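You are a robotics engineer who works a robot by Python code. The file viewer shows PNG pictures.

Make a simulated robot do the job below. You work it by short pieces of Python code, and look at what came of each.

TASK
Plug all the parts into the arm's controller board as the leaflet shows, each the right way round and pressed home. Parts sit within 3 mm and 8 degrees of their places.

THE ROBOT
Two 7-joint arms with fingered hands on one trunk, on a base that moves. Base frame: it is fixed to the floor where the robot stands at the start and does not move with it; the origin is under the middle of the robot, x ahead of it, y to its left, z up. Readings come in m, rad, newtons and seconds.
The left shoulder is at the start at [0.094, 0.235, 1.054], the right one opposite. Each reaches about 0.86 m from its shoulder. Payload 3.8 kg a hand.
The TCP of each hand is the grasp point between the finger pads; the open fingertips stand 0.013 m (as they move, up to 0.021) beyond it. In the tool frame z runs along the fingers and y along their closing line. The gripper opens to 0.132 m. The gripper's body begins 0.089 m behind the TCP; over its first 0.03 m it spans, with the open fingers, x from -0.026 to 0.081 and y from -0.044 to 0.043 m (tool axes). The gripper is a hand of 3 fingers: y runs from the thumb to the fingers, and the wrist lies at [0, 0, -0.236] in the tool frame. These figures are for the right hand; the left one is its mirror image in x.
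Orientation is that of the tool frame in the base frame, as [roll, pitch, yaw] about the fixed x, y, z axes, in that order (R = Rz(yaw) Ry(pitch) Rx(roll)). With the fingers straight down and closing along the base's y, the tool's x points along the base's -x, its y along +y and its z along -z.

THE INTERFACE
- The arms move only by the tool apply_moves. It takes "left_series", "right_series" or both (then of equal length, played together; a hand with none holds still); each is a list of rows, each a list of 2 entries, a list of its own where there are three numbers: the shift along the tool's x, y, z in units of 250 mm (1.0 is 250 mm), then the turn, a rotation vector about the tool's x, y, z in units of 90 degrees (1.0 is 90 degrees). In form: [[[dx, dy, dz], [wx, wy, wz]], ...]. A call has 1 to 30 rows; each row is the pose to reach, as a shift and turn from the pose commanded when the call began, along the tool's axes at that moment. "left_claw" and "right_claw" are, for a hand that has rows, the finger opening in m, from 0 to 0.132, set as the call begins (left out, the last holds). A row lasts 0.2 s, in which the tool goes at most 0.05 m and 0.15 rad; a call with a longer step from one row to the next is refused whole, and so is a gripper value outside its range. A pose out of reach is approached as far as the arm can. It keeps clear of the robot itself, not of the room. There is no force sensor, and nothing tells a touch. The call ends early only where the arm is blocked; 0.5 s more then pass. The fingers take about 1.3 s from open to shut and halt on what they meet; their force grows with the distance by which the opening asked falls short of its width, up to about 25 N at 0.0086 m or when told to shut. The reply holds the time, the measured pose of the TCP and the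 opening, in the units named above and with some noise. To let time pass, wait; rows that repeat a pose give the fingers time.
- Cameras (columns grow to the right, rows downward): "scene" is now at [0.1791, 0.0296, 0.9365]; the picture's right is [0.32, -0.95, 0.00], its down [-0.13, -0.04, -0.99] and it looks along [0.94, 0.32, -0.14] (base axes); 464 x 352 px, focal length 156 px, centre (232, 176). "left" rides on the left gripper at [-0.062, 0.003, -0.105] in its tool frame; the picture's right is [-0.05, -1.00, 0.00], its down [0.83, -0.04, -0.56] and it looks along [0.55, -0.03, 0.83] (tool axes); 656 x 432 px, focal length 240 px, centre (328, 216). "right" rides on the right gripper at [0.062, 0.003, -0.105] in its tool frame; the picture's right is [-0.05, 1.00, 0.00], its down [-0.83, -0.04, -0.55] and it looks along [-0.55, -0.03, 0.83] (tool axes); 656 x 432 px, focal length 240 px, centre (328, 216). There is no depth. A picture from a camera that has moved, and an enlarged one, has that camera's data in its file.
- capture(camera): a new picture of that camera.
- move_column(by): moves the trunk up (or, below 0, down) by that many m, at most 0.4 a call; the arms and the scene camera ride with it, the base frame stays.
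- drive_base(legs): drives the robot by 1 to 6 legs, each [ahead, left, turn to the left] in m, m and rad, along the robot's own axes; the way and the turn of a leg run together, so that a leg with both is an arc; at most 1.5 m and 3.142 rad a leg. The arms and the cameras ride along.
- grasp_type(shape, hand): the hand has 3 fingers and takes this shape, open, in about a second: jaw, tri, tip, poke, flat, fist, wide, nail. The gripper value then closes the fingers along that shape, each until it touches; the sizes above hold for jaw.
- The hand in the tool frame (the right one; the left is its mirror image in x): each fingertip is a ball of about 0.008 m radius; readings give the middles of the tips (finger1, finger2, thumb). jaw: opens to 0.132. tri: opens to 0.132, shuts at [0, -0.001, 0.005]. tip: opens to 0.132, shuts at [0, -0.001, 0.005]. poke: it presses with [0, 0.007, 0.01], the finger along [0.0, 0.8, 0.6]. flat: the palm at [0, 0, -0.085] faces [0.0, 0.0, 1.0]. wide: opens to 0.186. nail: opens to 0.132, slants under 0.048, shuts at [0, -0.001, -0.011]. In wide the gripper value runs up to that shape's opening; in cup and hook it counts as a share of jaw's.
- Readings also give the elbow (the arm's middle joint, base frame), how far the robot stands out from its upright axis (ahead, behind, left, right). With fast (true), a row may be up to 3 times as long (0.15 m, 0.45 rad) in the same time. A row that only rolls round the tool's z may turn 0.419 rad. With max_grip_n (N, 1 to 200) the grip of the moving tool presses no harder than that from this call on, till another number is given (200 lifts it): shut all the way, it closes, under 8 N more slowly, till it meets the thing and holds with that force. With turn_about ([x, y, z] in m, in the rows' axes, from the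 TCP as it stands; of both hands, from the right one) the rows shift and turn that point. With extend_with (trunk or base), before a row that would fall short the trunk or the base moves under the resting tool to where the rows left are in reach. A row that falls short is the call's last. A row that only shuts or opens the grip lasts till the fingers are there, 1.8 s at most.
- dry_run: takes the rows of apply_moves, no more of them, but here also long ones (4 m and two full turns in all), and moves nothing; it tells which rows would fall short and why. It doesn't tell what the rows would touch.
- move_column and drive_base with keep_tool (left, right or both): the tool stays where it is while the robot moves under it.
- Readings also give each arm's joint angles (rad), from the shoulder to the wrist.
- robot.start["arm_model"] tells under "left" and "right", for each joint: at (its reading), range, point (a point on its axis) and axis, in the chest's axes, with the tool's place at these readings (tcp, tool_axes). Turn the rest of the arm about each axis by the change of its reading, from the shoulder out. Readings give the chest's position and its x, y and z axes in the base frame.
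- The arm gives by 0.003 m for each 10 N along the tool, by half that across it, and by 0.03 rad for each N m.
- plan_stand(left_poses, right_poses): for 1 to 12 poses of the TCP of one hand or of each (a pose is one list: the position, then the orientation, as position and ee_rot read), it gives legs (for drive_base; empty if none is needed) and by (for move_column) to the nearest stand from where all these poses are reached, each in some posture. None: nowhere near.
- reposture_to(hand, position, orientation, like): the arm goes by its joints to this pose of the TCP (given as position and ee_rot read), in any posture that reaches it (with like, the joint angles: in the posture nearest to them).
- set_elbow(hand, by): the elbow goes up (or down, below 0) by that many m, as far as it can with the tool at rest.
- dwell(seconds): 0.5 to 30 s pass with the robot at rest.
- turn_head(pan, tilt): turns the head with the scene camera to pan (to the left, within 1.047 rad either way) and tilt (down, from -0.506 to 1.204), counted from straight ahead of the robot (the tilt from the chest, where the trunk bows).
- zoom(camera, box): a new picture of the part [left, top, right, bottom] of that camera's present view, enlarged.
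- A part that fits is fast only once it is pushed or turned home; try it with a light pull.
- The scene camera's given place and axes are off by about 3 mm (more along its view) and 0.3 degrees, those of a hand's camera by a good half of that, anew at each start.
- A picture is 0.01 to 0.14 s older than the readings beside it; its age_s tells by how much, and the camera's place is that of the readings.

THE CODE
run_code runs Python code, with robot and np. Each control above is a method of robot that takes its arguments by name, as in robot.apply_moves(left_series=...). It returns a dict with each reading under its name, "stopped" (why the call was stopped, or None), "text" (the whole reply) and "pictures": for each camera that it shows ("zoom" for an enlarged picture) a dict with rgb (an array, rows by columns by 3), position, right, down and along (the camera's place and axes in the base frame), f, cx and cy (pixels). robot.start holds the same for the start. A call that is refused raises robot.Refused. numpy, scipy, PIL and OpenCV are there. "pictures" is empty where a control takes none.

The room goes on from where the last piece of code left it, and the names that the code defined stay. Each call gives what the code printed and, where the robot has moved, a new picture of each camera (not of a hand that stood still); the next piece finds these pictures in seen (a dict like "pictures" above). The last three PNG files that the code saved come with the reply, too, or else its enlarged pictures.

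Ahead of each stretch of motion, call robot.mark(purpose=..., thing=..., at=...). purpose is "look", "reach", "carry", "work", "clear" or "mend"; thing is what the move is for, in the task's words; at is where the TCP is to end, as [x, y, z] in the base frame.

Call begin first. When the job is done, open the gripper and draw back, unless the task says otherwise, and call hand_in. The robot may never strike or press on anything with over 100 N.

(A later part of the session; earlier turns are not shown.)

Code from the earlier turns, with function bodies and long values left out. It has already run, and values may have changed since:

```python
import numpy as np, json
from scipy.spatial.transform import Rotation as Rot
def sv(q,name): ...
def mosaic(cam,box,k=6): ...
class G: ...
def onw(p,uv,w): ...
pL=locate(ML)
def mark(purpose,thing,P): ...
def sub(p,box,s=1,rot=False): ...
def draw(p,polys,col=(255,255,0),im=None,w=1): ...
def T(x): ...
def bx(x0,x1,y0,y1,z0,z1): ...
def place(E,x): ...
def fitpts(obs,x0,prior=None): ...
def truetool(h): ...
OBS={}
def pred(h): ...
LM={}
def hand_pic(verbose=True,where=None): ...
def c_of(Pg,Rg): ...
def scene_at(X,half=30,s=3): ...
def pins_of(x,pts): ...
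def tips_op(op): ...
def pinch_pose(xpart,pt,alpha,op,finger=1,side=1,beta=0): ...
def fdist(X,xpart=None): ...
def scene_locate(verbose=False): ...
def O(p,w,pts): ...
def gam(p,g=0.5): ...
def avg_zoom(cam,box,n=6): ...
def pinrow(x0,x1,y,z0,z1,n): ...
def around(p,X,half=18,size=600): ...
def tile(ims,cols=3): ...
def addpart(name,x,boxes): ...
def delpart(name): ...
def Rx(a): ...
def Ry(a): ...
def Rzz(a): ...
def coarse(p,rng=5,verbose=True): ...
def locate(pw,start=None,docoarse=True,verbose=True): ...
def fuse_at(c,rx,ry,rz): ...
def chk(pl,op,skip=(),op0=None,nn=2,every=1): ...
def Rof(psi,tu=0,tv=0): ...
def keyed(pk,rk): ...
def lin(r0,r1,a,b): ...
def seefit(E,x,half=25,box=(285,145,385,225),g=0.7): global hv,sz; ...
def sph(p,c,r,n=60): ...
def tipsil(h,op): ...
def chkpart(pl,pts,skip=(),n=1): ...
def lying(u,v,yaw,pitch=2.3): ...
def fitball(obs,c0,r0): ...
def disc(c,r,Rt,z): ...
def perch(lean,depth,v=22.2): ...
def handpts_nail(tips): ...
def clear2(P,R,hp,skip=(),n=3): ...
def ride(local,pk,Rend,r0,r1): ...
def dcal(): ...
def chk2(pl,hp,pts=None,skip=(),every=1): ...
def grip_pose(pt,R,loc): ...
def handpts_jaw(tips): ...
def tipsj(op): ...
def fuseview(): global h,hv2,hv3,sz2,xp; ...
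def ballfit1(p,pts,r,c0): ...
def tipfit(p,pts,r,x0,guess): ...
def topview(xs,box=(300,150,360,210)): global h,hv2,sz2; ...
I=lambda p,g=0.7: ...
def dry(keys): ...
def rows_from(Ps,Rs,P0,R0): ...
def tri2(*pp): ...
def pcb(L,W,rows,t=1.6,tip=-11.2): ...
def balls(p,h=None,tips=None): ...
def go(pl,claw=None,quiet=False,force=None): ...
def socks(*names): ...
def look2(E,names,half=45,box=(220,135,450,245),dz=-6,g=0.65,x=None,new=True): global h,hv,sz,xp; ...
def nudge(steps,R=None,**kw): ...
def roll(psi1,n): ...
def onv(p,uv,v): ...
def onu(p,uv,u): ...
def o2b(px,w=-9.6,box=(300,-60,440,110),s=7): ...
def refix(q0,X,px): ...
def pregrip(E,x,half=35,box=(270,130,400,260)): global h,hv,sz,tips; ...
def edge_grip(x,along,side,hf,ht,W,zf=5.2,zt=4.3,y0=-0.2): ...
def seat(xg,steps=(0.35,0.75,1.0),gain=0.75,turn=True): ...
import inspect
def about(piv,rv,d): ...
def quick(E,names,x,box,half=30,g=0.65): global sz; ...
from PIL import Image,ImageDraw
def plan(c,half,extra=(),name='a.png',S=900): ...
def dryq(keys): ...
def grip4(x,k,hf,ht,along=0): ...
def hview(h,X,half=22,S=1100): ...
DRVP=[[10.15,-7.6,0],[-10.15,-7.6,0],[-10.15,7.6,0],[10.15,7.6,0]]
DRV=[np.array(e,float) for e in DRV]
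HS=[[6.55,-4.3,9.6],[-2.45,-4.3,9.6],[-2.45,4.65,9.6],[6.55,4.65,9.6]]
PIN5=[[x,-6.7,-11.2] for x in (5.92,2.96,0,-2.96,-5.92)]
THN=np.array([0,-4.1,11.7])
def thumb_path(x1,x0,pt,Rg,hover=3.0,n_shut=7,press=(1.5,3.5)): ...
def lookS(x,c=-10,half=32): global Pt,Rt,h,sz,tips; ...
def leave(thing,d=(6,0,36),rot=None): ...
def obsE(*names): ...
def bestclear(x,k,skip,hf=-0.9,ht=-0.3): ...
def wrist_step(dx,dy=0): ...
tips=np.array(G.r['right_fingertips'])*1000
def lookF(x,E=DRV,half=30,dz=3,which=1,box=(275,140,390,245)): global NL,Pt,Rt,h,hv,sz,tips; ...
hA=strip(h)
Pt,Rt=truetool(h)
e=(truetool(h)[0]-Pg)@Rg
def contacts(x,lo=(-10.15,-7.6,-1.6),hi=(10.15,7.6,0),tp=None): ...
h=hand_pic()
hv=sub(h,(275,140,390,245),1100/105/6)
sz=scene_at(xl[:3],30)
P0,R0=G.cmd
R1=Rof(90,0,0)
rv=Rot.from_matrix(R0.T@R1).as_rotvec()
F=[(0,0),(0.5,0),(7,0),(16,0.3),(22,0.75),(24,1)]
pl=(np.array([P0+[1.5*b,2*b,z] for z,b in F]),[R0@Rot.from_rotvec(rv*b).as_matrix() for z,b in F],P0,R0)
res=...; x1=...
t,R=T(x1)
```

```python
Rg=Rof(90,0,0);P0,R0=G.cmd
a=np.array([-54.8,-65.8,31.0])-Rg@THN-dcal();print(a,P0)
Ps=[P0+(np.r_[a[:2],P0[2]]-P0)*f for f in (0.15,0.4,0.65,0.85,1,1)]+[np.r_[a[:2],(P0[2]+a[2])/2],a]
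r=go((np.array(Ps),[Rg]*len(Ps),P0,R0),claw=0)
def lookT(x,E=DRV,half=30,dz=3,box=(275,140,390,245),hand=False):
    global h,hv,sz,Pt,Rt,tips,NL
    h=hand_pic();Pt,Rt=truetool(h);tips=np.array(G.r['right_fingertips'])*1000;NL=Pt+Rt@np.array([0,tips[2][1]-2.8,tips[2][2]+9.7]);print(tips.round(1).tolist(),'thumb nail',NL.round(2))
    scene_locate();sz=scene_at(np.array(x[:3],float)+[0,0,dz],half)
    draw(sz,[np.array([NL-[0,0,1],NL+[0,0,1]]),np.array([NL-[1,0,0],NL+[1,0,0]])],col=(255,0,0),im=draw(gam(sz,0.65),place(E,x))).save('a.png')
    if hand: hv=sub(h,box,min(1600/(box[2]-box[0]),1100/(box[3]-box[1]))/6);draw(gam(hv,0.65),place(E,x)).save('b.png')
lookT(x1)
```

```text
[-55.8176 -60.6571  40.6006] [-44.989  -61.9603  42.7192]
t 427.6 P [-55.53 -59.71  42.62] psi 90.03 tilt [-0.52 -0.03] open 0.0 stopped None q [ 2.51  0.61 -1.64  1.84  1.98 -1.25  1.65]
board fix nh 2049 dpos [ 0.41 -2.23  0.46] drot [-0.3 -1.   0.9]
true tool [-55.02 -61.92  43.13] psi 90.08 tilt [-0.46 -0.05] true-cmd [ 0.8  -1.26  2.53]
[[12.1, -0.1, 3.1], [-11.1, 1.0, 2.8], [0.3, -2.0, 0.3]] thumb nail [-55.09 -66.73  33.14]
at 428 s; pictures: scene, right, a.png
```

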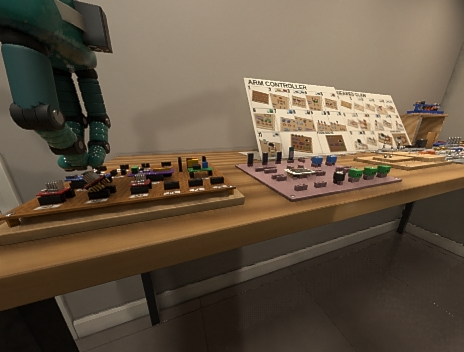

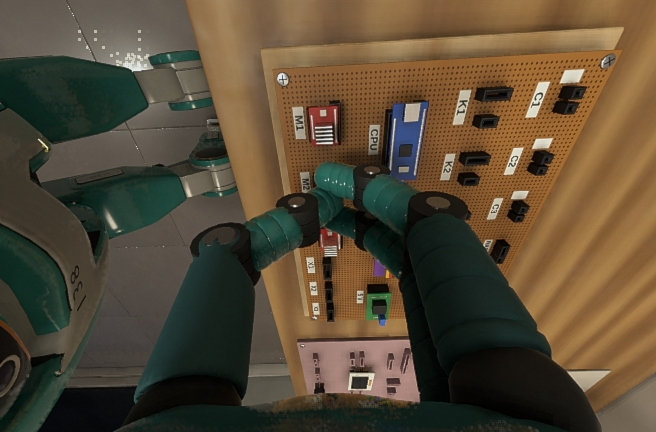

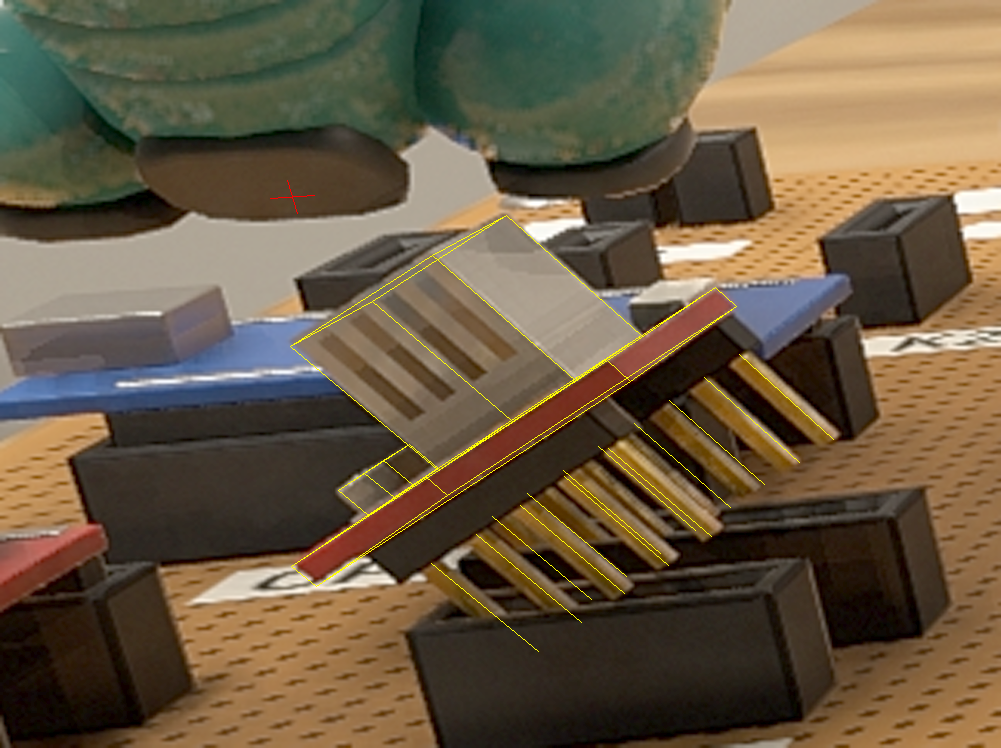

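```python
cur=np.array([-55.1,-66.7,31.8])
tg=[(-53.5,-66.2,30.0),(-52.6,-66.0,28.4),(-50.6,-66,28.2),(-48,-66,28.4),(-45.2,-66,28.5),(-43.2,-66,28.5),(-42.2,-66,28.4)]
r=nudge([np.array(t)-cur for t in tg])
lookT([-43.3,-63.95,19.5,0,0,0])
```

```text
t 429.3 P [-42.08 -60.01  38.72] psi 90.03 tilt [-0.46 -0.03] open 0.0 stopped None q [ 2.5   0.65 -1.65  1.87  1.97 -1.25  1.65]
board fix nh 2209 dpos [-0.64 -1.22  1.36] drot [-0.9 -0.5  0.9]
true tool [-42.67 -61.26  40.1 ] psi 90.08 tilt [-0.43 -0.08] true-cmd [ 0.25 -1.31  2.9 ]
[[12.1, -0.1, 3.1], [-11.1, 1.0, 2.8], [0.3, -2.0, 0.3]] thumb nail [-42.74 -66.08  30.11]
at 429 s; pictures: scene, right, a.png
```

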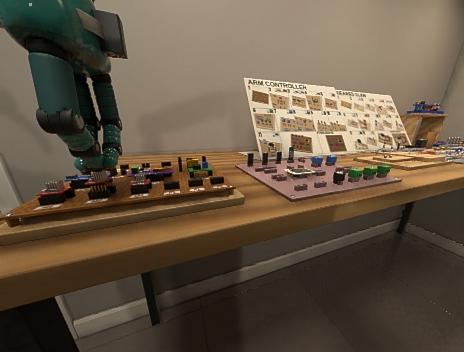

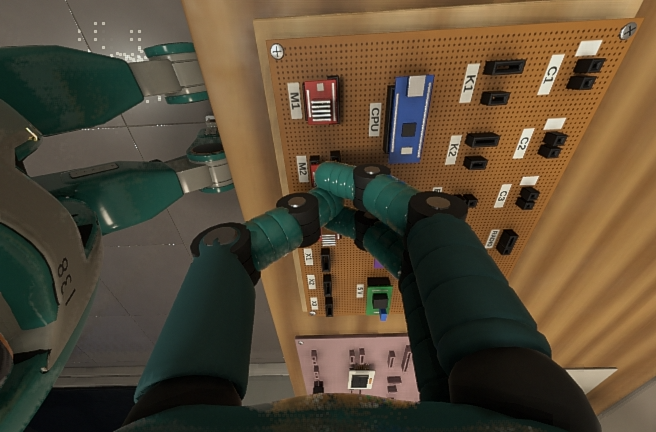

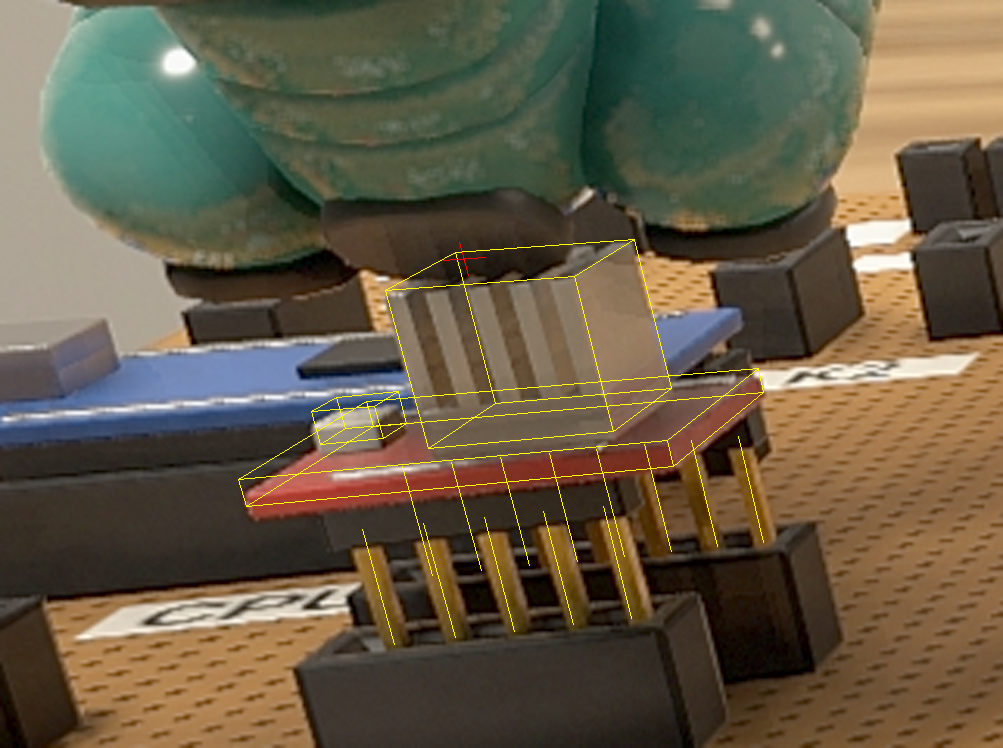

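```python
r=nudge([(-0.1,-0.4,-1.6),(-0.3,-1.2,-3.6),(-0.4,-2.0,-5.8),(-0.5,-2.5,-8.0)])
lookT([-43.97,-63.95,16.5,0,0,0])
```

```text
t 430.4 P [-43.28 -62.45  36.02] psi 89.85 tilt [-0.46  0.26] open 0.0 stopped None q [ 2.5   0.64 -1.65  1.88  1.96 -1.24  1.67]
board fix nh 2212 dpos [ 0.04 -0.47  0.33] drot [-2.8  0.7  2.3]
true tool [-43.31 -63.08  36.31] psi 89.98 tilt [-0.5  0.1] true-cmd [ 0.11 -0.62  7.11]
[[12.1, -0.1, 3.1], [-11.1, 1.0, 2.8], [0.5, 0.3, -0.2]] thumb nail [-43.4  -65.56  26.81]
at 430 s; pictures: scene, right, a.png
```

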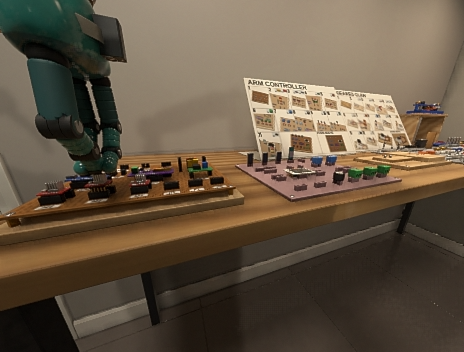

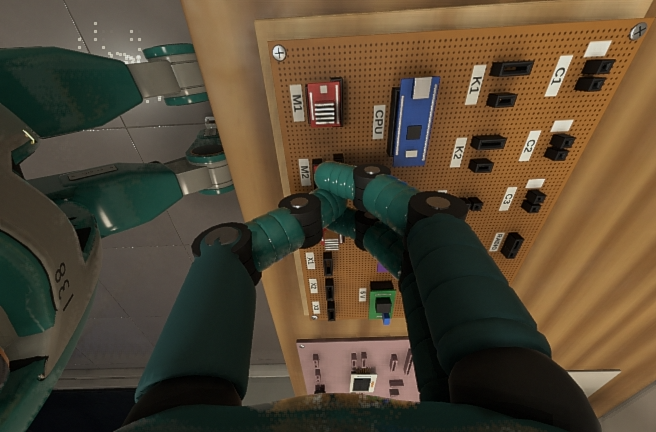

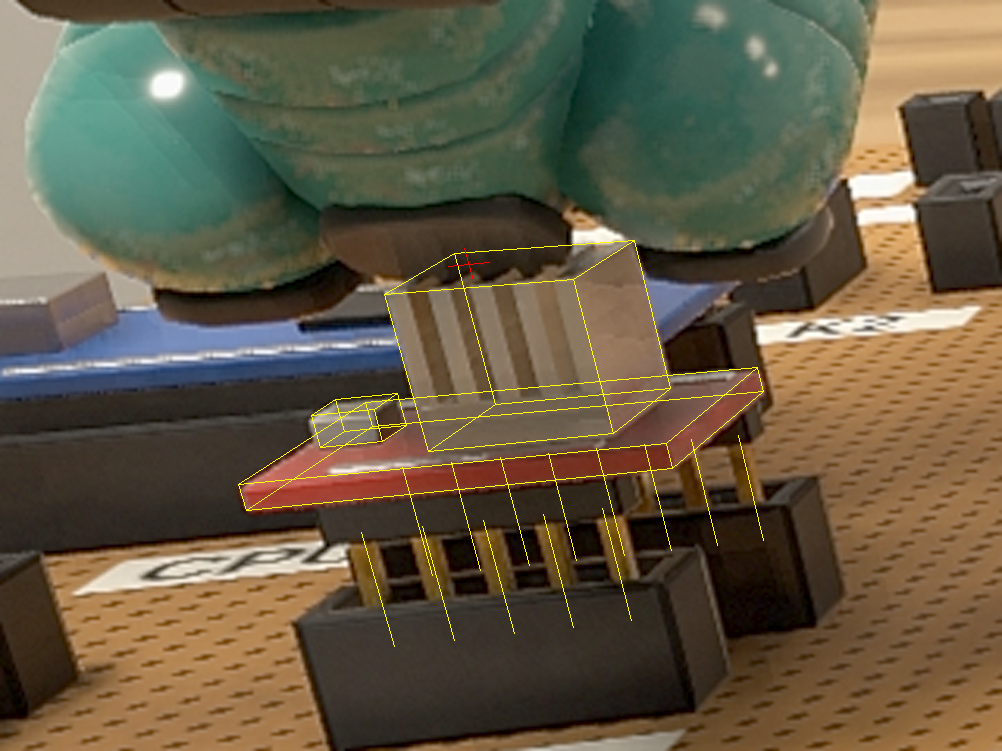

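```python
r=nudge([(0,-0.3,-2.2),(0,-0.6,-4.6),(0,-0.9,-6.8),(0,-1.1,-8.4)])
lookT([-43.97,-63.95,12.1,0,0,0])
```

```text
t 431.5 P [-43.86 -62.65  31.02] psi 89.96 tilt [-0.63  0.44] open 0.0 stopped None q [ 2.49  0.64 -1.66  1.89  1.94 -1.23  1.68]
board fix nh 2203 dpos [ 0.63 -1.89 -0.27] drot [-2.7  0.1  1. ]
true tool [-43.23 -64.78  30.74] psi 90.02 tilt [-0.64  0.28] true-cmd [ 0.18 -1.22  9.94]
[[12.1, -0.1, 3.1], [-11.1, 1.0, 2.8], [0.4, 1.8, -0.8]] thumb nail [-43.33 -65.74  21.83]
at 432 s; pictures: scene, right, a.png
```

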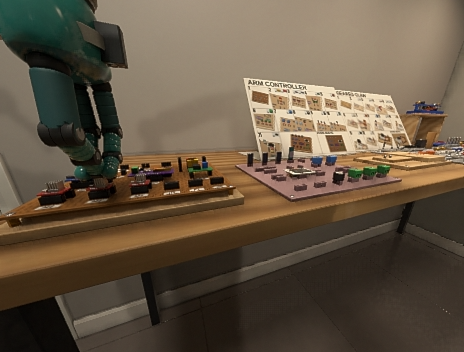

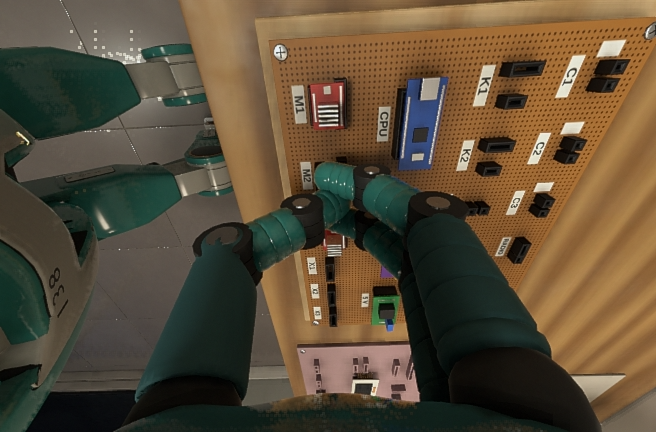

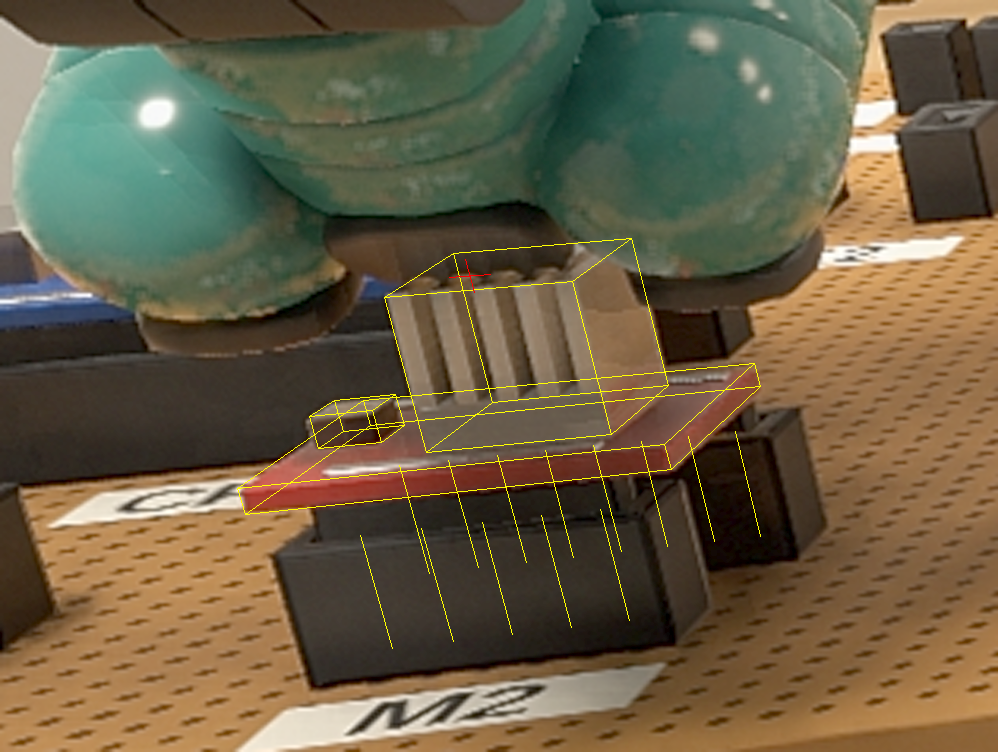

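```python
addpart('M2',[-44,-64,12.1,0,0,0],[(-10.15,10.15,-7.6,7.6,-1.6,0),(-2.5,6.6,-4.5,4.5,0,9.6)])
a=hview(hA,[360,-92.8,0],45,1000);gam(a,0.7).save('a.png') if hasattr(gam(a,0.7),'save') else sv(gam(a,0.7),'a.png')
s=scene_at([360,-92.8,0],45);sv(gam(s,0.7),'b.png') if not hasattr(gam(s,0.7),'save') else gam(s,0.7).save('b.png')
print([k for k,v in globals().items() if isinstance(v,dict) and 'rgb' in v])
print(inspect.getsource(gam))
```

```text
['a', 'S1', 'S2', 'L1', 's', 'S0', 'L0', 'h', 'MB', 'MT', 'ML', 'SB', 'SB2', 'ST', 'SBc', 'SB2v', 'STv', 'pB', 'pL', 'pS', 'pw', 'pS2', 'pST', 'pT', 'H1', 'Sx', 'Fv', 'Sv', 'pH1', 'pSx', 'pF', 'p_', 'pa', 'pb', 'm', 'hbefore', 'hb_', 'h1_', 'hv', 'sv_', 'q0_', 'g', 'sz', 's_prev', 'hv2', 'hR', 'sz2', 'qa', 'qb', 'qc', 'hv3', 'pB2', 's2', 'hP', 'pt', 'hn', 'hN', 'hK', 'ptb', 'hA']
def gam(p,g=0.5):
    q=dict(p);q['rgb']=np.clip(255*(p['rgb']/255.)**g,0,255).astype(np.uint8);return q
at 432 s; pictures: a.png, b.png
```

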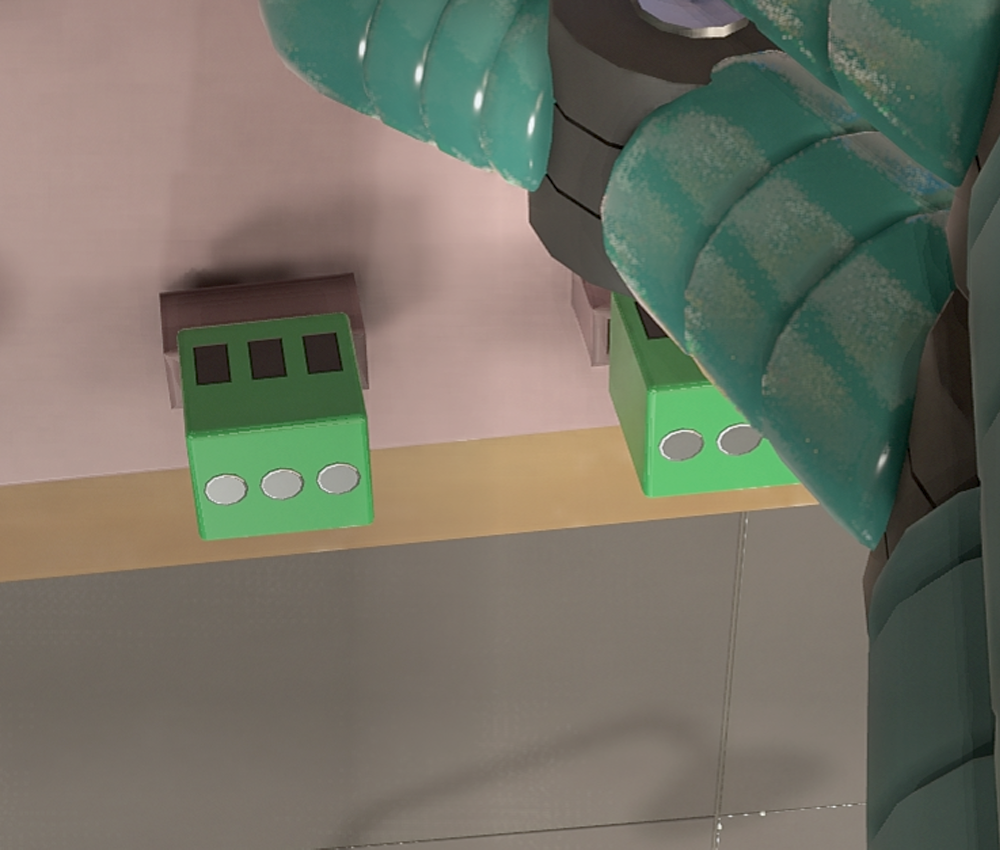

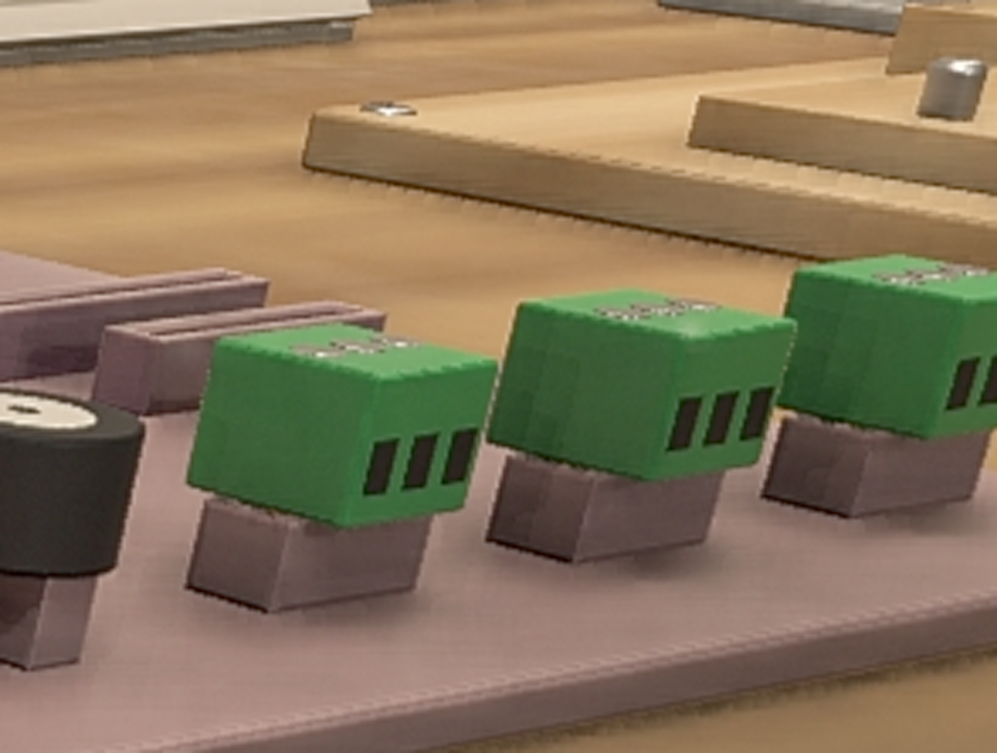

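```python
for k in ('L0','L1','ML','pL','hP','hN','hK'):
    print(k,globals()[k]['rgb'].shape,globals()[k].get('cam'),round(globals()[k]['f']))
m=mosaic('scene',[240,72,350,152]);print(m['rgb'].shape)
im=Image.fromarray(m['rgb']).resize((m['rgb'].shape[1]*2,m['rgb'].shape[0]*2),Image.LANCZOS);im.save('a.png')
im=Image.fromarray(pL['rgb']);im.thumbnail((1700,1300));im.save('b.png')
```

```text
L0 (432, 656, 3) None 240
L1 (864, 1312, 3) None 1461
ML (1296, 1312, 3) left 1443
pL (1296, 1312, 3) left 1443
hP (2592, 3936, 3) right 1443
hN (2592, 3936, 3) right 1443
hK (2592, 3936, 3) right 1443
(480, 660, 3)
at 432 s; pictures: a.png, b.png
```

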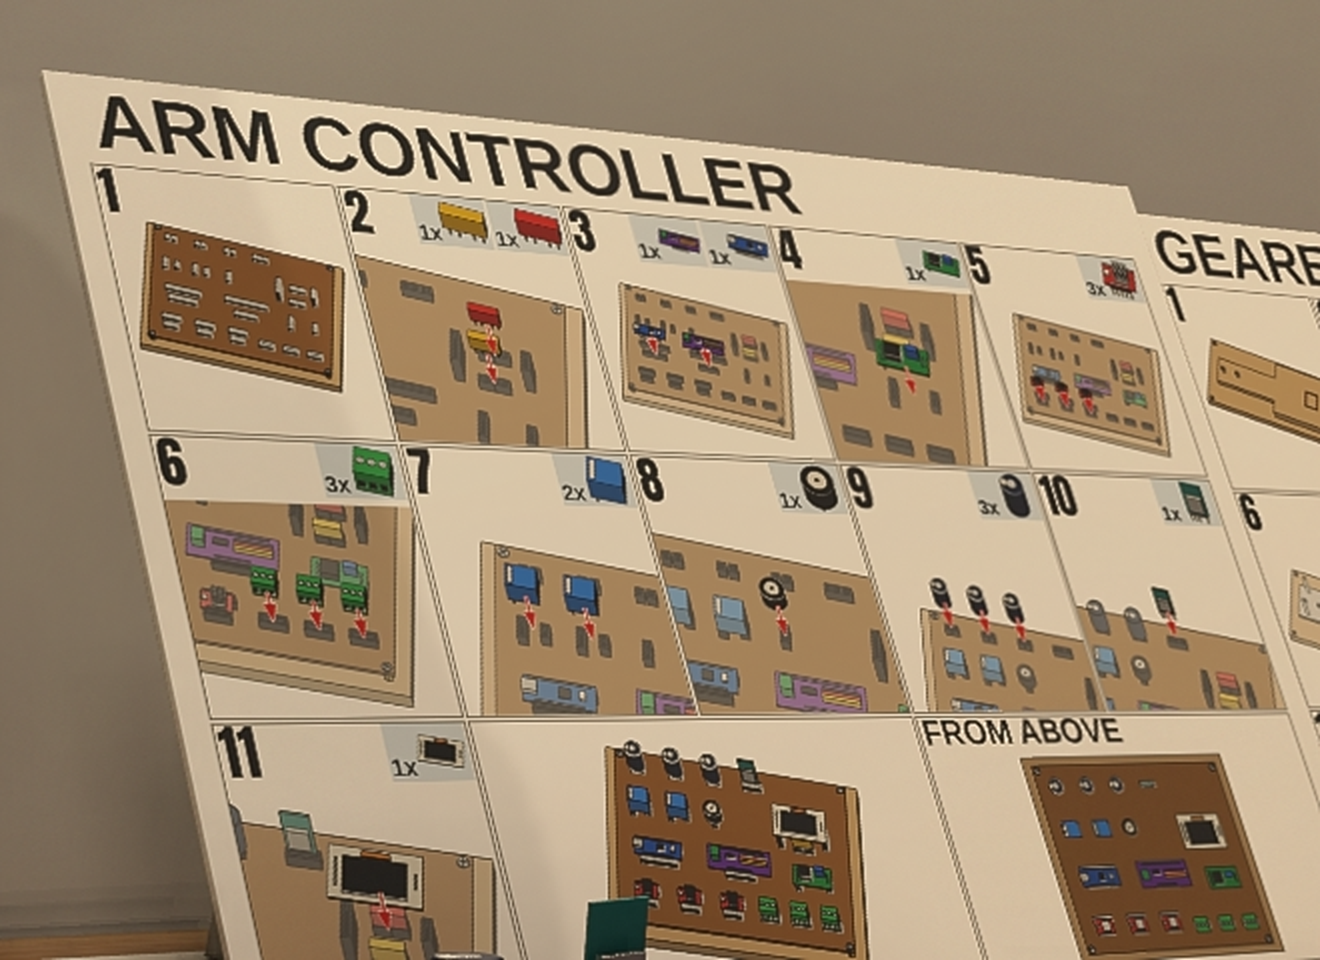

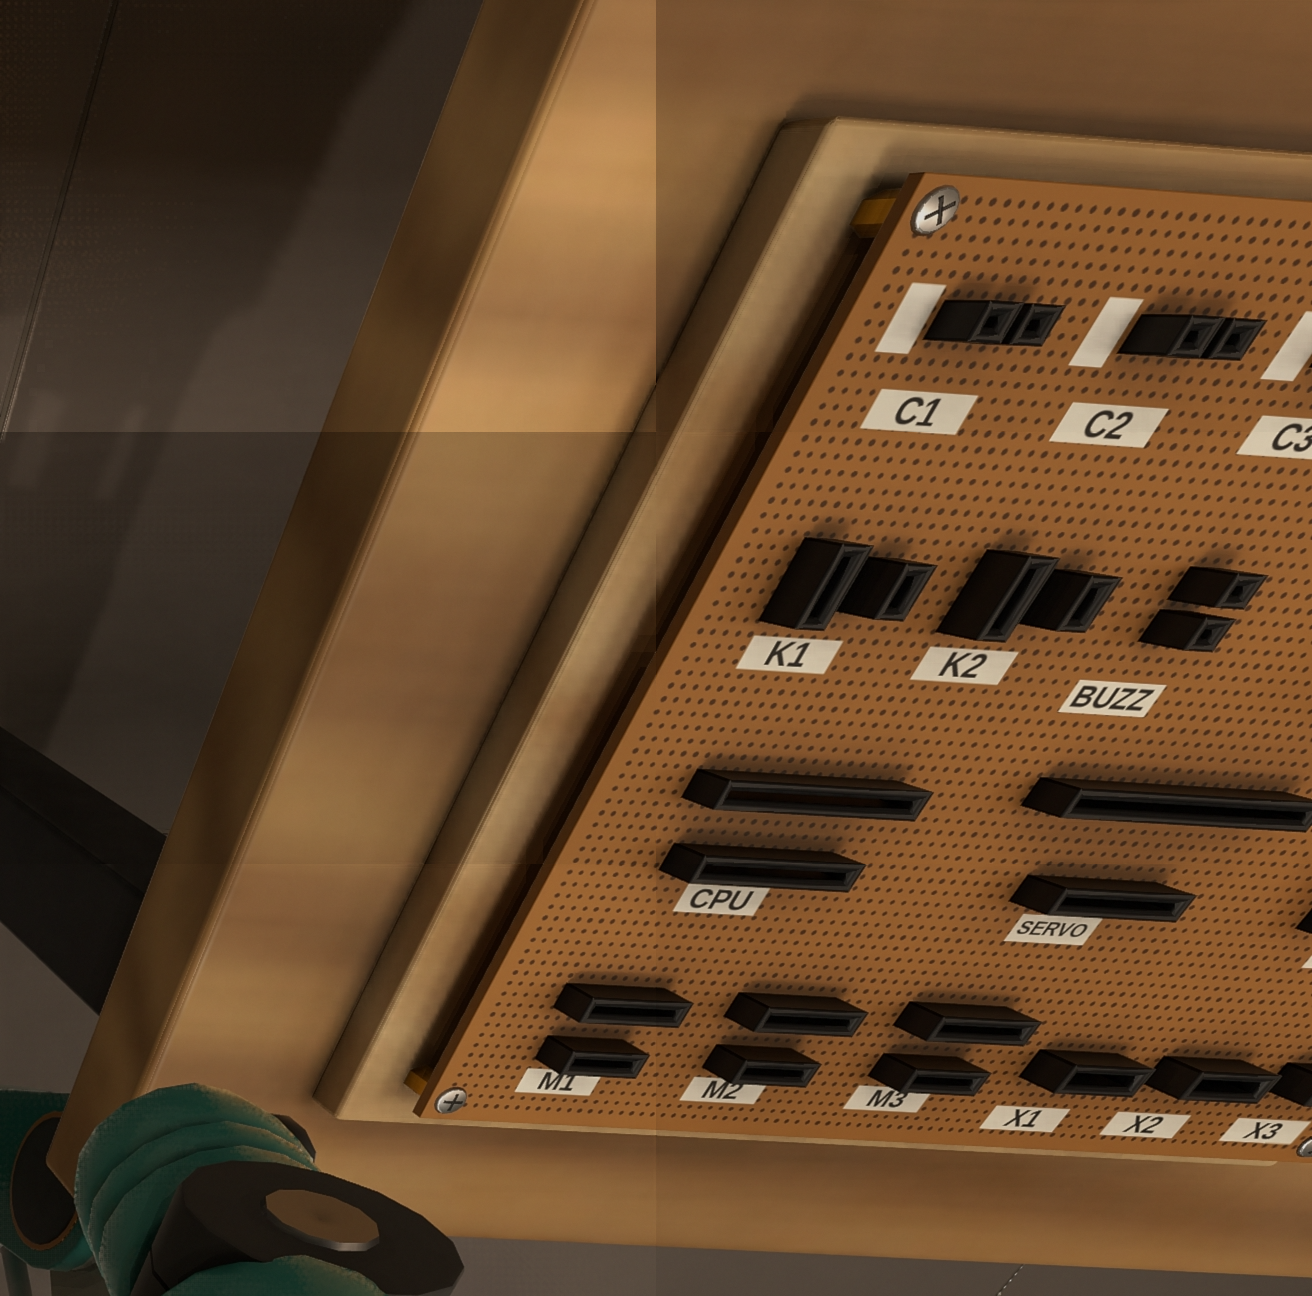

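```python
s0=s
print('top',onw(a,[(189,434),(367,417),(373,523),(202,539)],4.5).round(2))
print('screws',onw(a,[(226,489),(282,484),(338,478)],4.5).round(2))
print('bottom',onw(a,[(178,328),(347,313)],-9.6).round(2))
for n1,(pa_,pb_) in dict(BL=((189,434),(214,337)),FL=((202,539),(379,380)),FR=((373,523),(497,358)),BR=((367,417),(336,324))).items(): print(n1,tri2((a,pa_),(s0,pb_)))
print(np.unique(np.array(socks('sX0')).reshape(-1,3).round(2),axis=0).tolist())
print(OBS['term0'],OBS['term1'],OBS['term2'])
print(dryq([(G.cmd[0]+[0,0,40],90,0,0),((200,-80,66),90,0,0),((340,-92.8,40),90,0,0),((340,-92.8,4),90,0,0),((380,-92.8,4),90,0,0),((420,-92.8,4),90,0,0),((420,-92.8,40),90,0,0)]))
```

```text
top [[332.37 -85.38   4.5 ]
 [347.82 -85.5    4.5 ]
 [347.72 -98.98   4.5 ]
 [332.22 -98.9    4.5 ]]
screws [[334.96 -92.7    4.5 ]
 [339.94 -92.77   4.5 ]
 [344.91 -92.7    4.5 ]]
bottom [[332.15 -86.03  -9.6 ]
 [347.86 -86.37  -9.6 ]]
BL ([332.39, -85.63, 4.32], [0.05, 0.05])
FL ([332.24, -99.64, 3.95], [0.08, 0.08])
FR ([347.75, -99.18, 4.38], [0.05, 0.05])
BR ([347.86, -85.83, 4.23], [0.04, 0.04])
[[22.7, -71.5, 8.5], [22.7, -64.5, 8.5], [23.6, -70.6, 8.5], [23.6, -65.4, 8.5], [24.85, -69.35, 7.2], [24.85, -66.65, 7.2], [39.15, -69.35, 7.2], [39.15, -66.65, 7.2], [40.4, -70.6, 8.5], [40.4, -65.4, 8.5], [41.3, -71.5, 8.5], [41.3, -64.5, 8.5]]
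(array([340.  , -92.8 ,  -6.85]), array([ 8.5 ,  7.  , 11.25]), 0) (array([380.  , -92.8 ,  -6.85]), array([ 8.5 ,  7.  , 11.25]), 0) (array([420.  , -92.8 ,  -6.85]), array([ 8.5 ,  7.  , 11.25]), 0)
every row is in reach
at 432 s; pictures: scene
```

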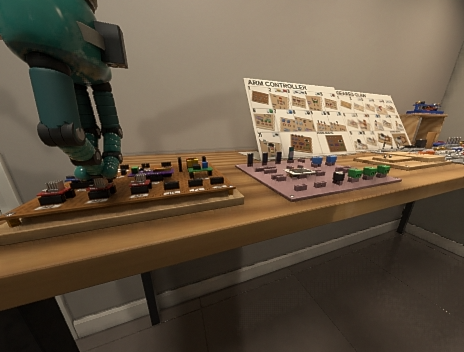

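```python
TERM=bx(-7.8,7.8,-6.8,6.8,-13.9,0)+[np.array([[x,0,-13.9],[x,0,-21.3]]) for x in (-5,0,5)]
for x in (-5,0,5): TERM+=[np.array([[x+1.8*np.cos(q),1.8*np.sin(q),0],[x+1.8*np.cos(q+np.pi/6),1.8*np.sin(q+np.pi/6),0]]) for q in np.arange(12)*np.pi/6]
TERMP=[[-7.8,-6.8,0],[7.8,-6.8,0],[7.8,6.8,0],[-7.8,6.8,0]]
def block_grip(x,psi,depth,y0):
    "upright tool over a block (origin = top centre); ball centres `depth` under the top"
    t,R=T(x);Rg=R@Rof(psi,0,0);return t+R@np.array([0,0,-depth])-Rg@np.array([0,y0,4.7]),Rg
xT=[340.05,-92.6,4.3,0,0,0];Pg,Rg=block_grip(xT,90,4.5,0.5)
r=leave('red driver',(8,0,40))
offT=np.array([0.2,-0.7,1.2]);Ph=Pg-offT+[0,0,22]
mark('reach','green terminal',Pg)
pl=keyed([(2,(5,-66,66)),(8,(262,-88,64)),(11,Ph+[-4,0,15]),(14,Ph)],[(14,90,0,0)])
tx=robot.dry_run(right_series=rows_from(*pl))['text'][:100];print(tx)
if tx.startswith('every'):
    r=go(pl,claw=21)
    LM.pop('term0',None)
    h=hand_pic()
    hv=hview(h,np.array(xT[:3])-[0,0,5],26,1200);draw(gam(hv,0.7),place(TERM,xT)).save('a.png')
    scene_locate();sz=scene_at([-44,-64,12],30);draw(gam(sz,0.7),place(DRV,[-44,-64,12.1,0,0,0])).save('b.png')
```

```text
rows 3 max step 16.5 mm 0.000 rad
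t 432.6 P [-34.03 -63.69  63.32] psi 89.91 tilt [-0.46  0.03] open 0.0 stopped None q [ 2.54  0.69 -1.63  1.9   2.01 -1.28  1.64]
rows 14 max step 49.9 mm 0.000 rad
every row is in reach
right fingertips at the last pose, as now bent (base frame): [[0.526, 0.118, 0
t 435.7 P [339.65 -90.84  25.22] psi 89.97 tilt [-0.29 -0.09] open 21.6 stopped None q [ 2.29  1.94 -1.72  2.38  1.79 -1.43  0.89]
tray fix 7 adj [ 1.05 -1.39  0.97 -1.59  0.45  2.44] res {} rms 0.06
true tool [340.66 -92.26  26.16] psi 90.11 tilt [-0.31 -0.18] true-cmd [0.81 0.14 0.86]
at 436 s; pictures: scene, right, a.png, b.png
```

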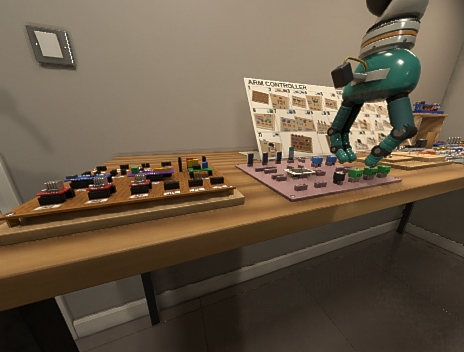

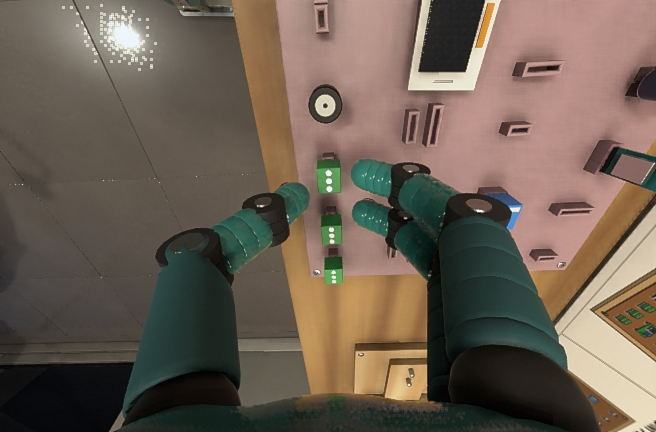

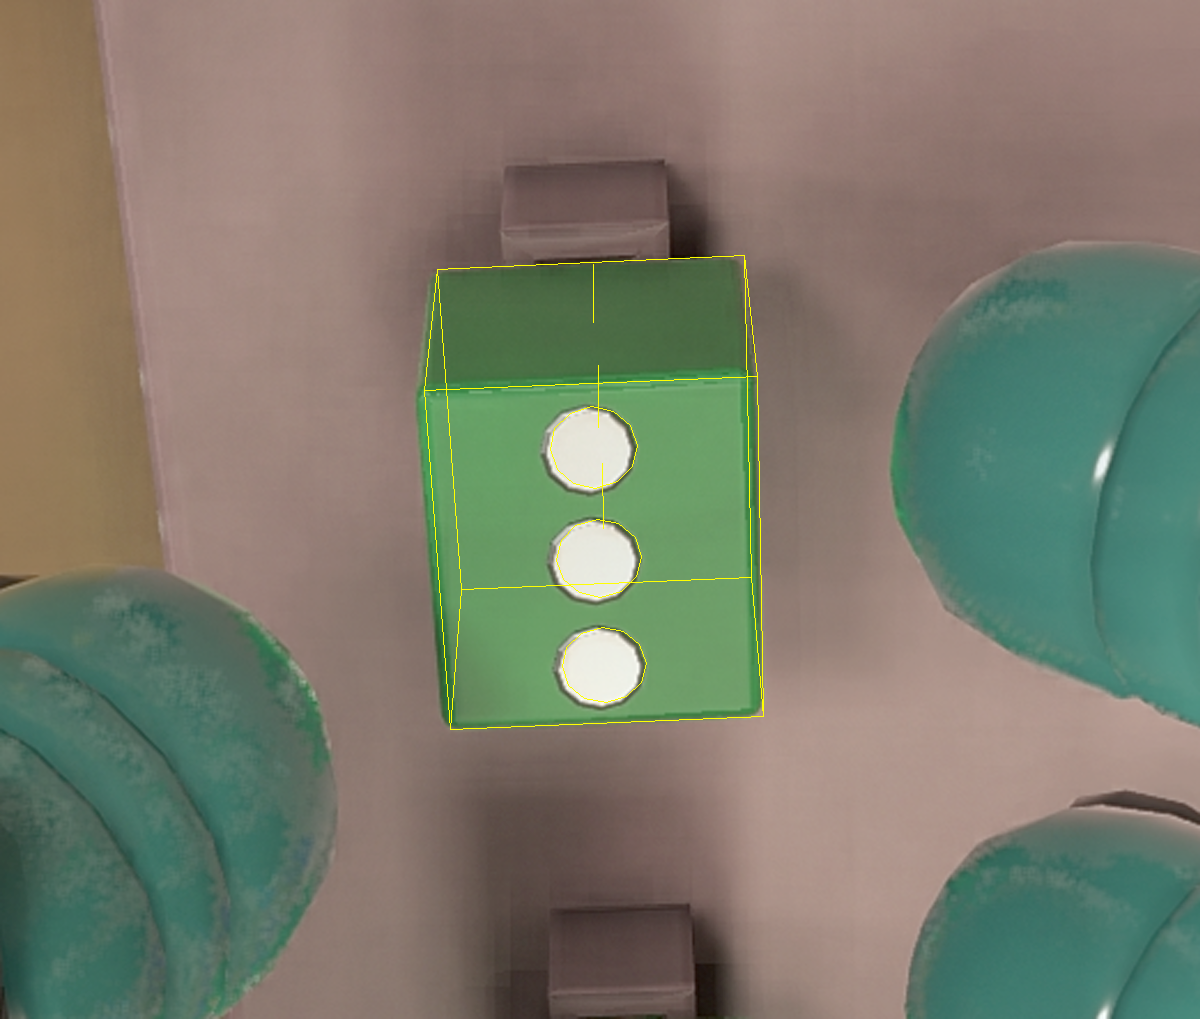

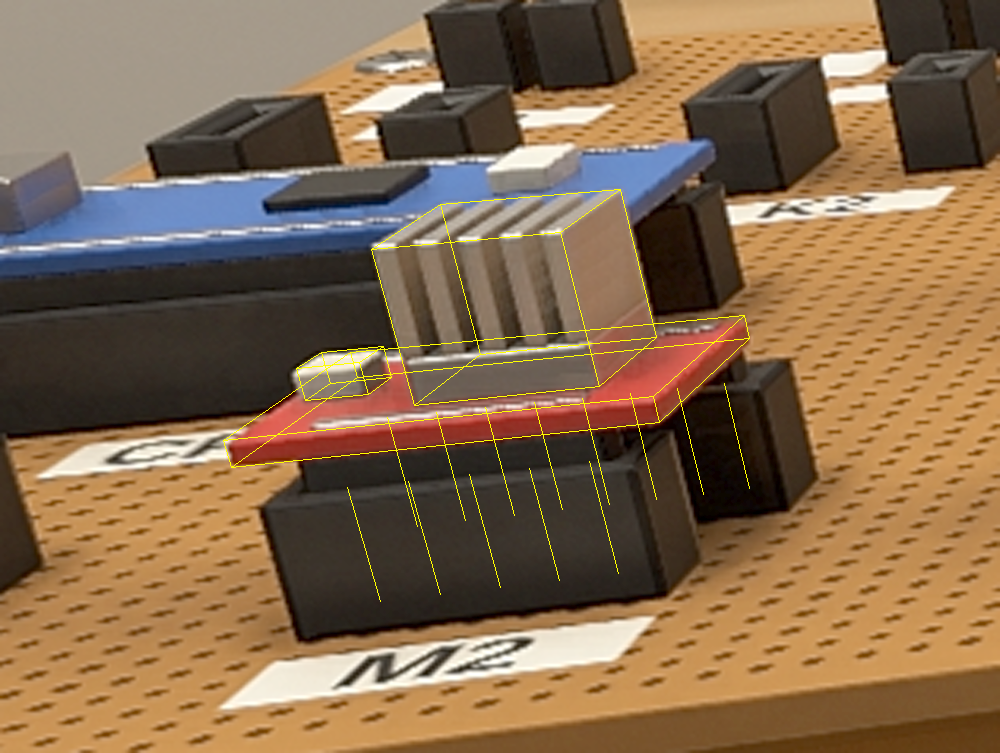

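```python
TERM[:12]=bx(-7.8,7.8,-6.95,6.95,-13.9,0);TERMP=[[-7.8,-6.95,0],[7.8,-6.95,0],[7.8,6.95,0],[-7.8,6.95,0]]
xT=np.array([340.05,-92.72,4.3,0,0,0]);Pg,Rg=block_grip(xT,90,4.5,0.5)
def descend_close(Pg,Rg,claw,force,tol=(0.65,1.2,1.5),steps=(0.3,0.65,0.9,1),bias=(0,0,0)):
    global h,e
    Pc,Rc=c_of(Pg,Rg);d=Pc-G.cmd[0]+bias;print('move',d.round(2))
    nudge([d*[1,1,f] for f in steps],R=Rc)
    h=hand_pic();e=(truetool(h)[0]-Pg)@Rg;print('err in tool axes',e.round(2))
    if (np.abs(e)<tol).all(): nudge([(0,0,0)]*4,claw=claw,force=force);return True
    return False
def show(E,x,half=30,box=(275,140,390,245),dz=-8):
    global h,hv,sz,tips
    h=hand_pic();tips=np.array(G.r['right_fingertips'])*1000;print('open %.1f'%(G.r['right_opening']*1000),tips.round(1).tolist())
    x=pred(h) if x is None else np.array(x,float);print('drawn at',x.round(2))
    hv=sub(h,box,min(1600/(box[2]-box[0]),1100/(box[3]-box[1]))/6);draw(gam(hv,0.7),place(E,x)).save('a.png')
    scene_locate();sz=scene_at(x[:3]+[0,0,dz],half);draw(gam(sz,0.7),place(E,x)).save('b.png');return x
ok=descend_close(Pg,Rg,2.6,7)
show(TERM,xT)
```

```text
move [ -0.61  -0.96 -21.66]
t 436.9 P [338.52 -94.29   5.82] psi 90.02 tilt [ 0.23 -0.09] open 21.6 stopped None q [ 2.24  1.93 -1.74  2.41  1.73 -1.38  0.92]
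tray fix 7 adj [ 1.17 -1.34 -0.26  2.04  0.25  2.63] res {} rms 0.08
true tool [339.67 -95.26   5.54] psi 90.17 tilt [0.22 0.03] true-cmd [ 0.42 -1.89  1.9 ]
err in tool axes [ 0.38 -2.04 -1.04]
tray fix 7 adj [ 1.16 -1.34 -0.26  2.04  0.24  2.59] res {} rms 0.08
true tool [339.66 -95.26   5.54] psi 90.17 tilt [0.22 0.03] true-cmd [ 0.42 -1.89  1.9 ]
open 21.6 [[12.4, 18.6, 5.3], [-11.8, 18.6, 4.7], [-0.6, -20.1, 4.1]]
drawn at [340.05 -92.72   4.3    0.     0.     0.  ]
at 437 s; pictures: scene, right, a.png, b.png
```

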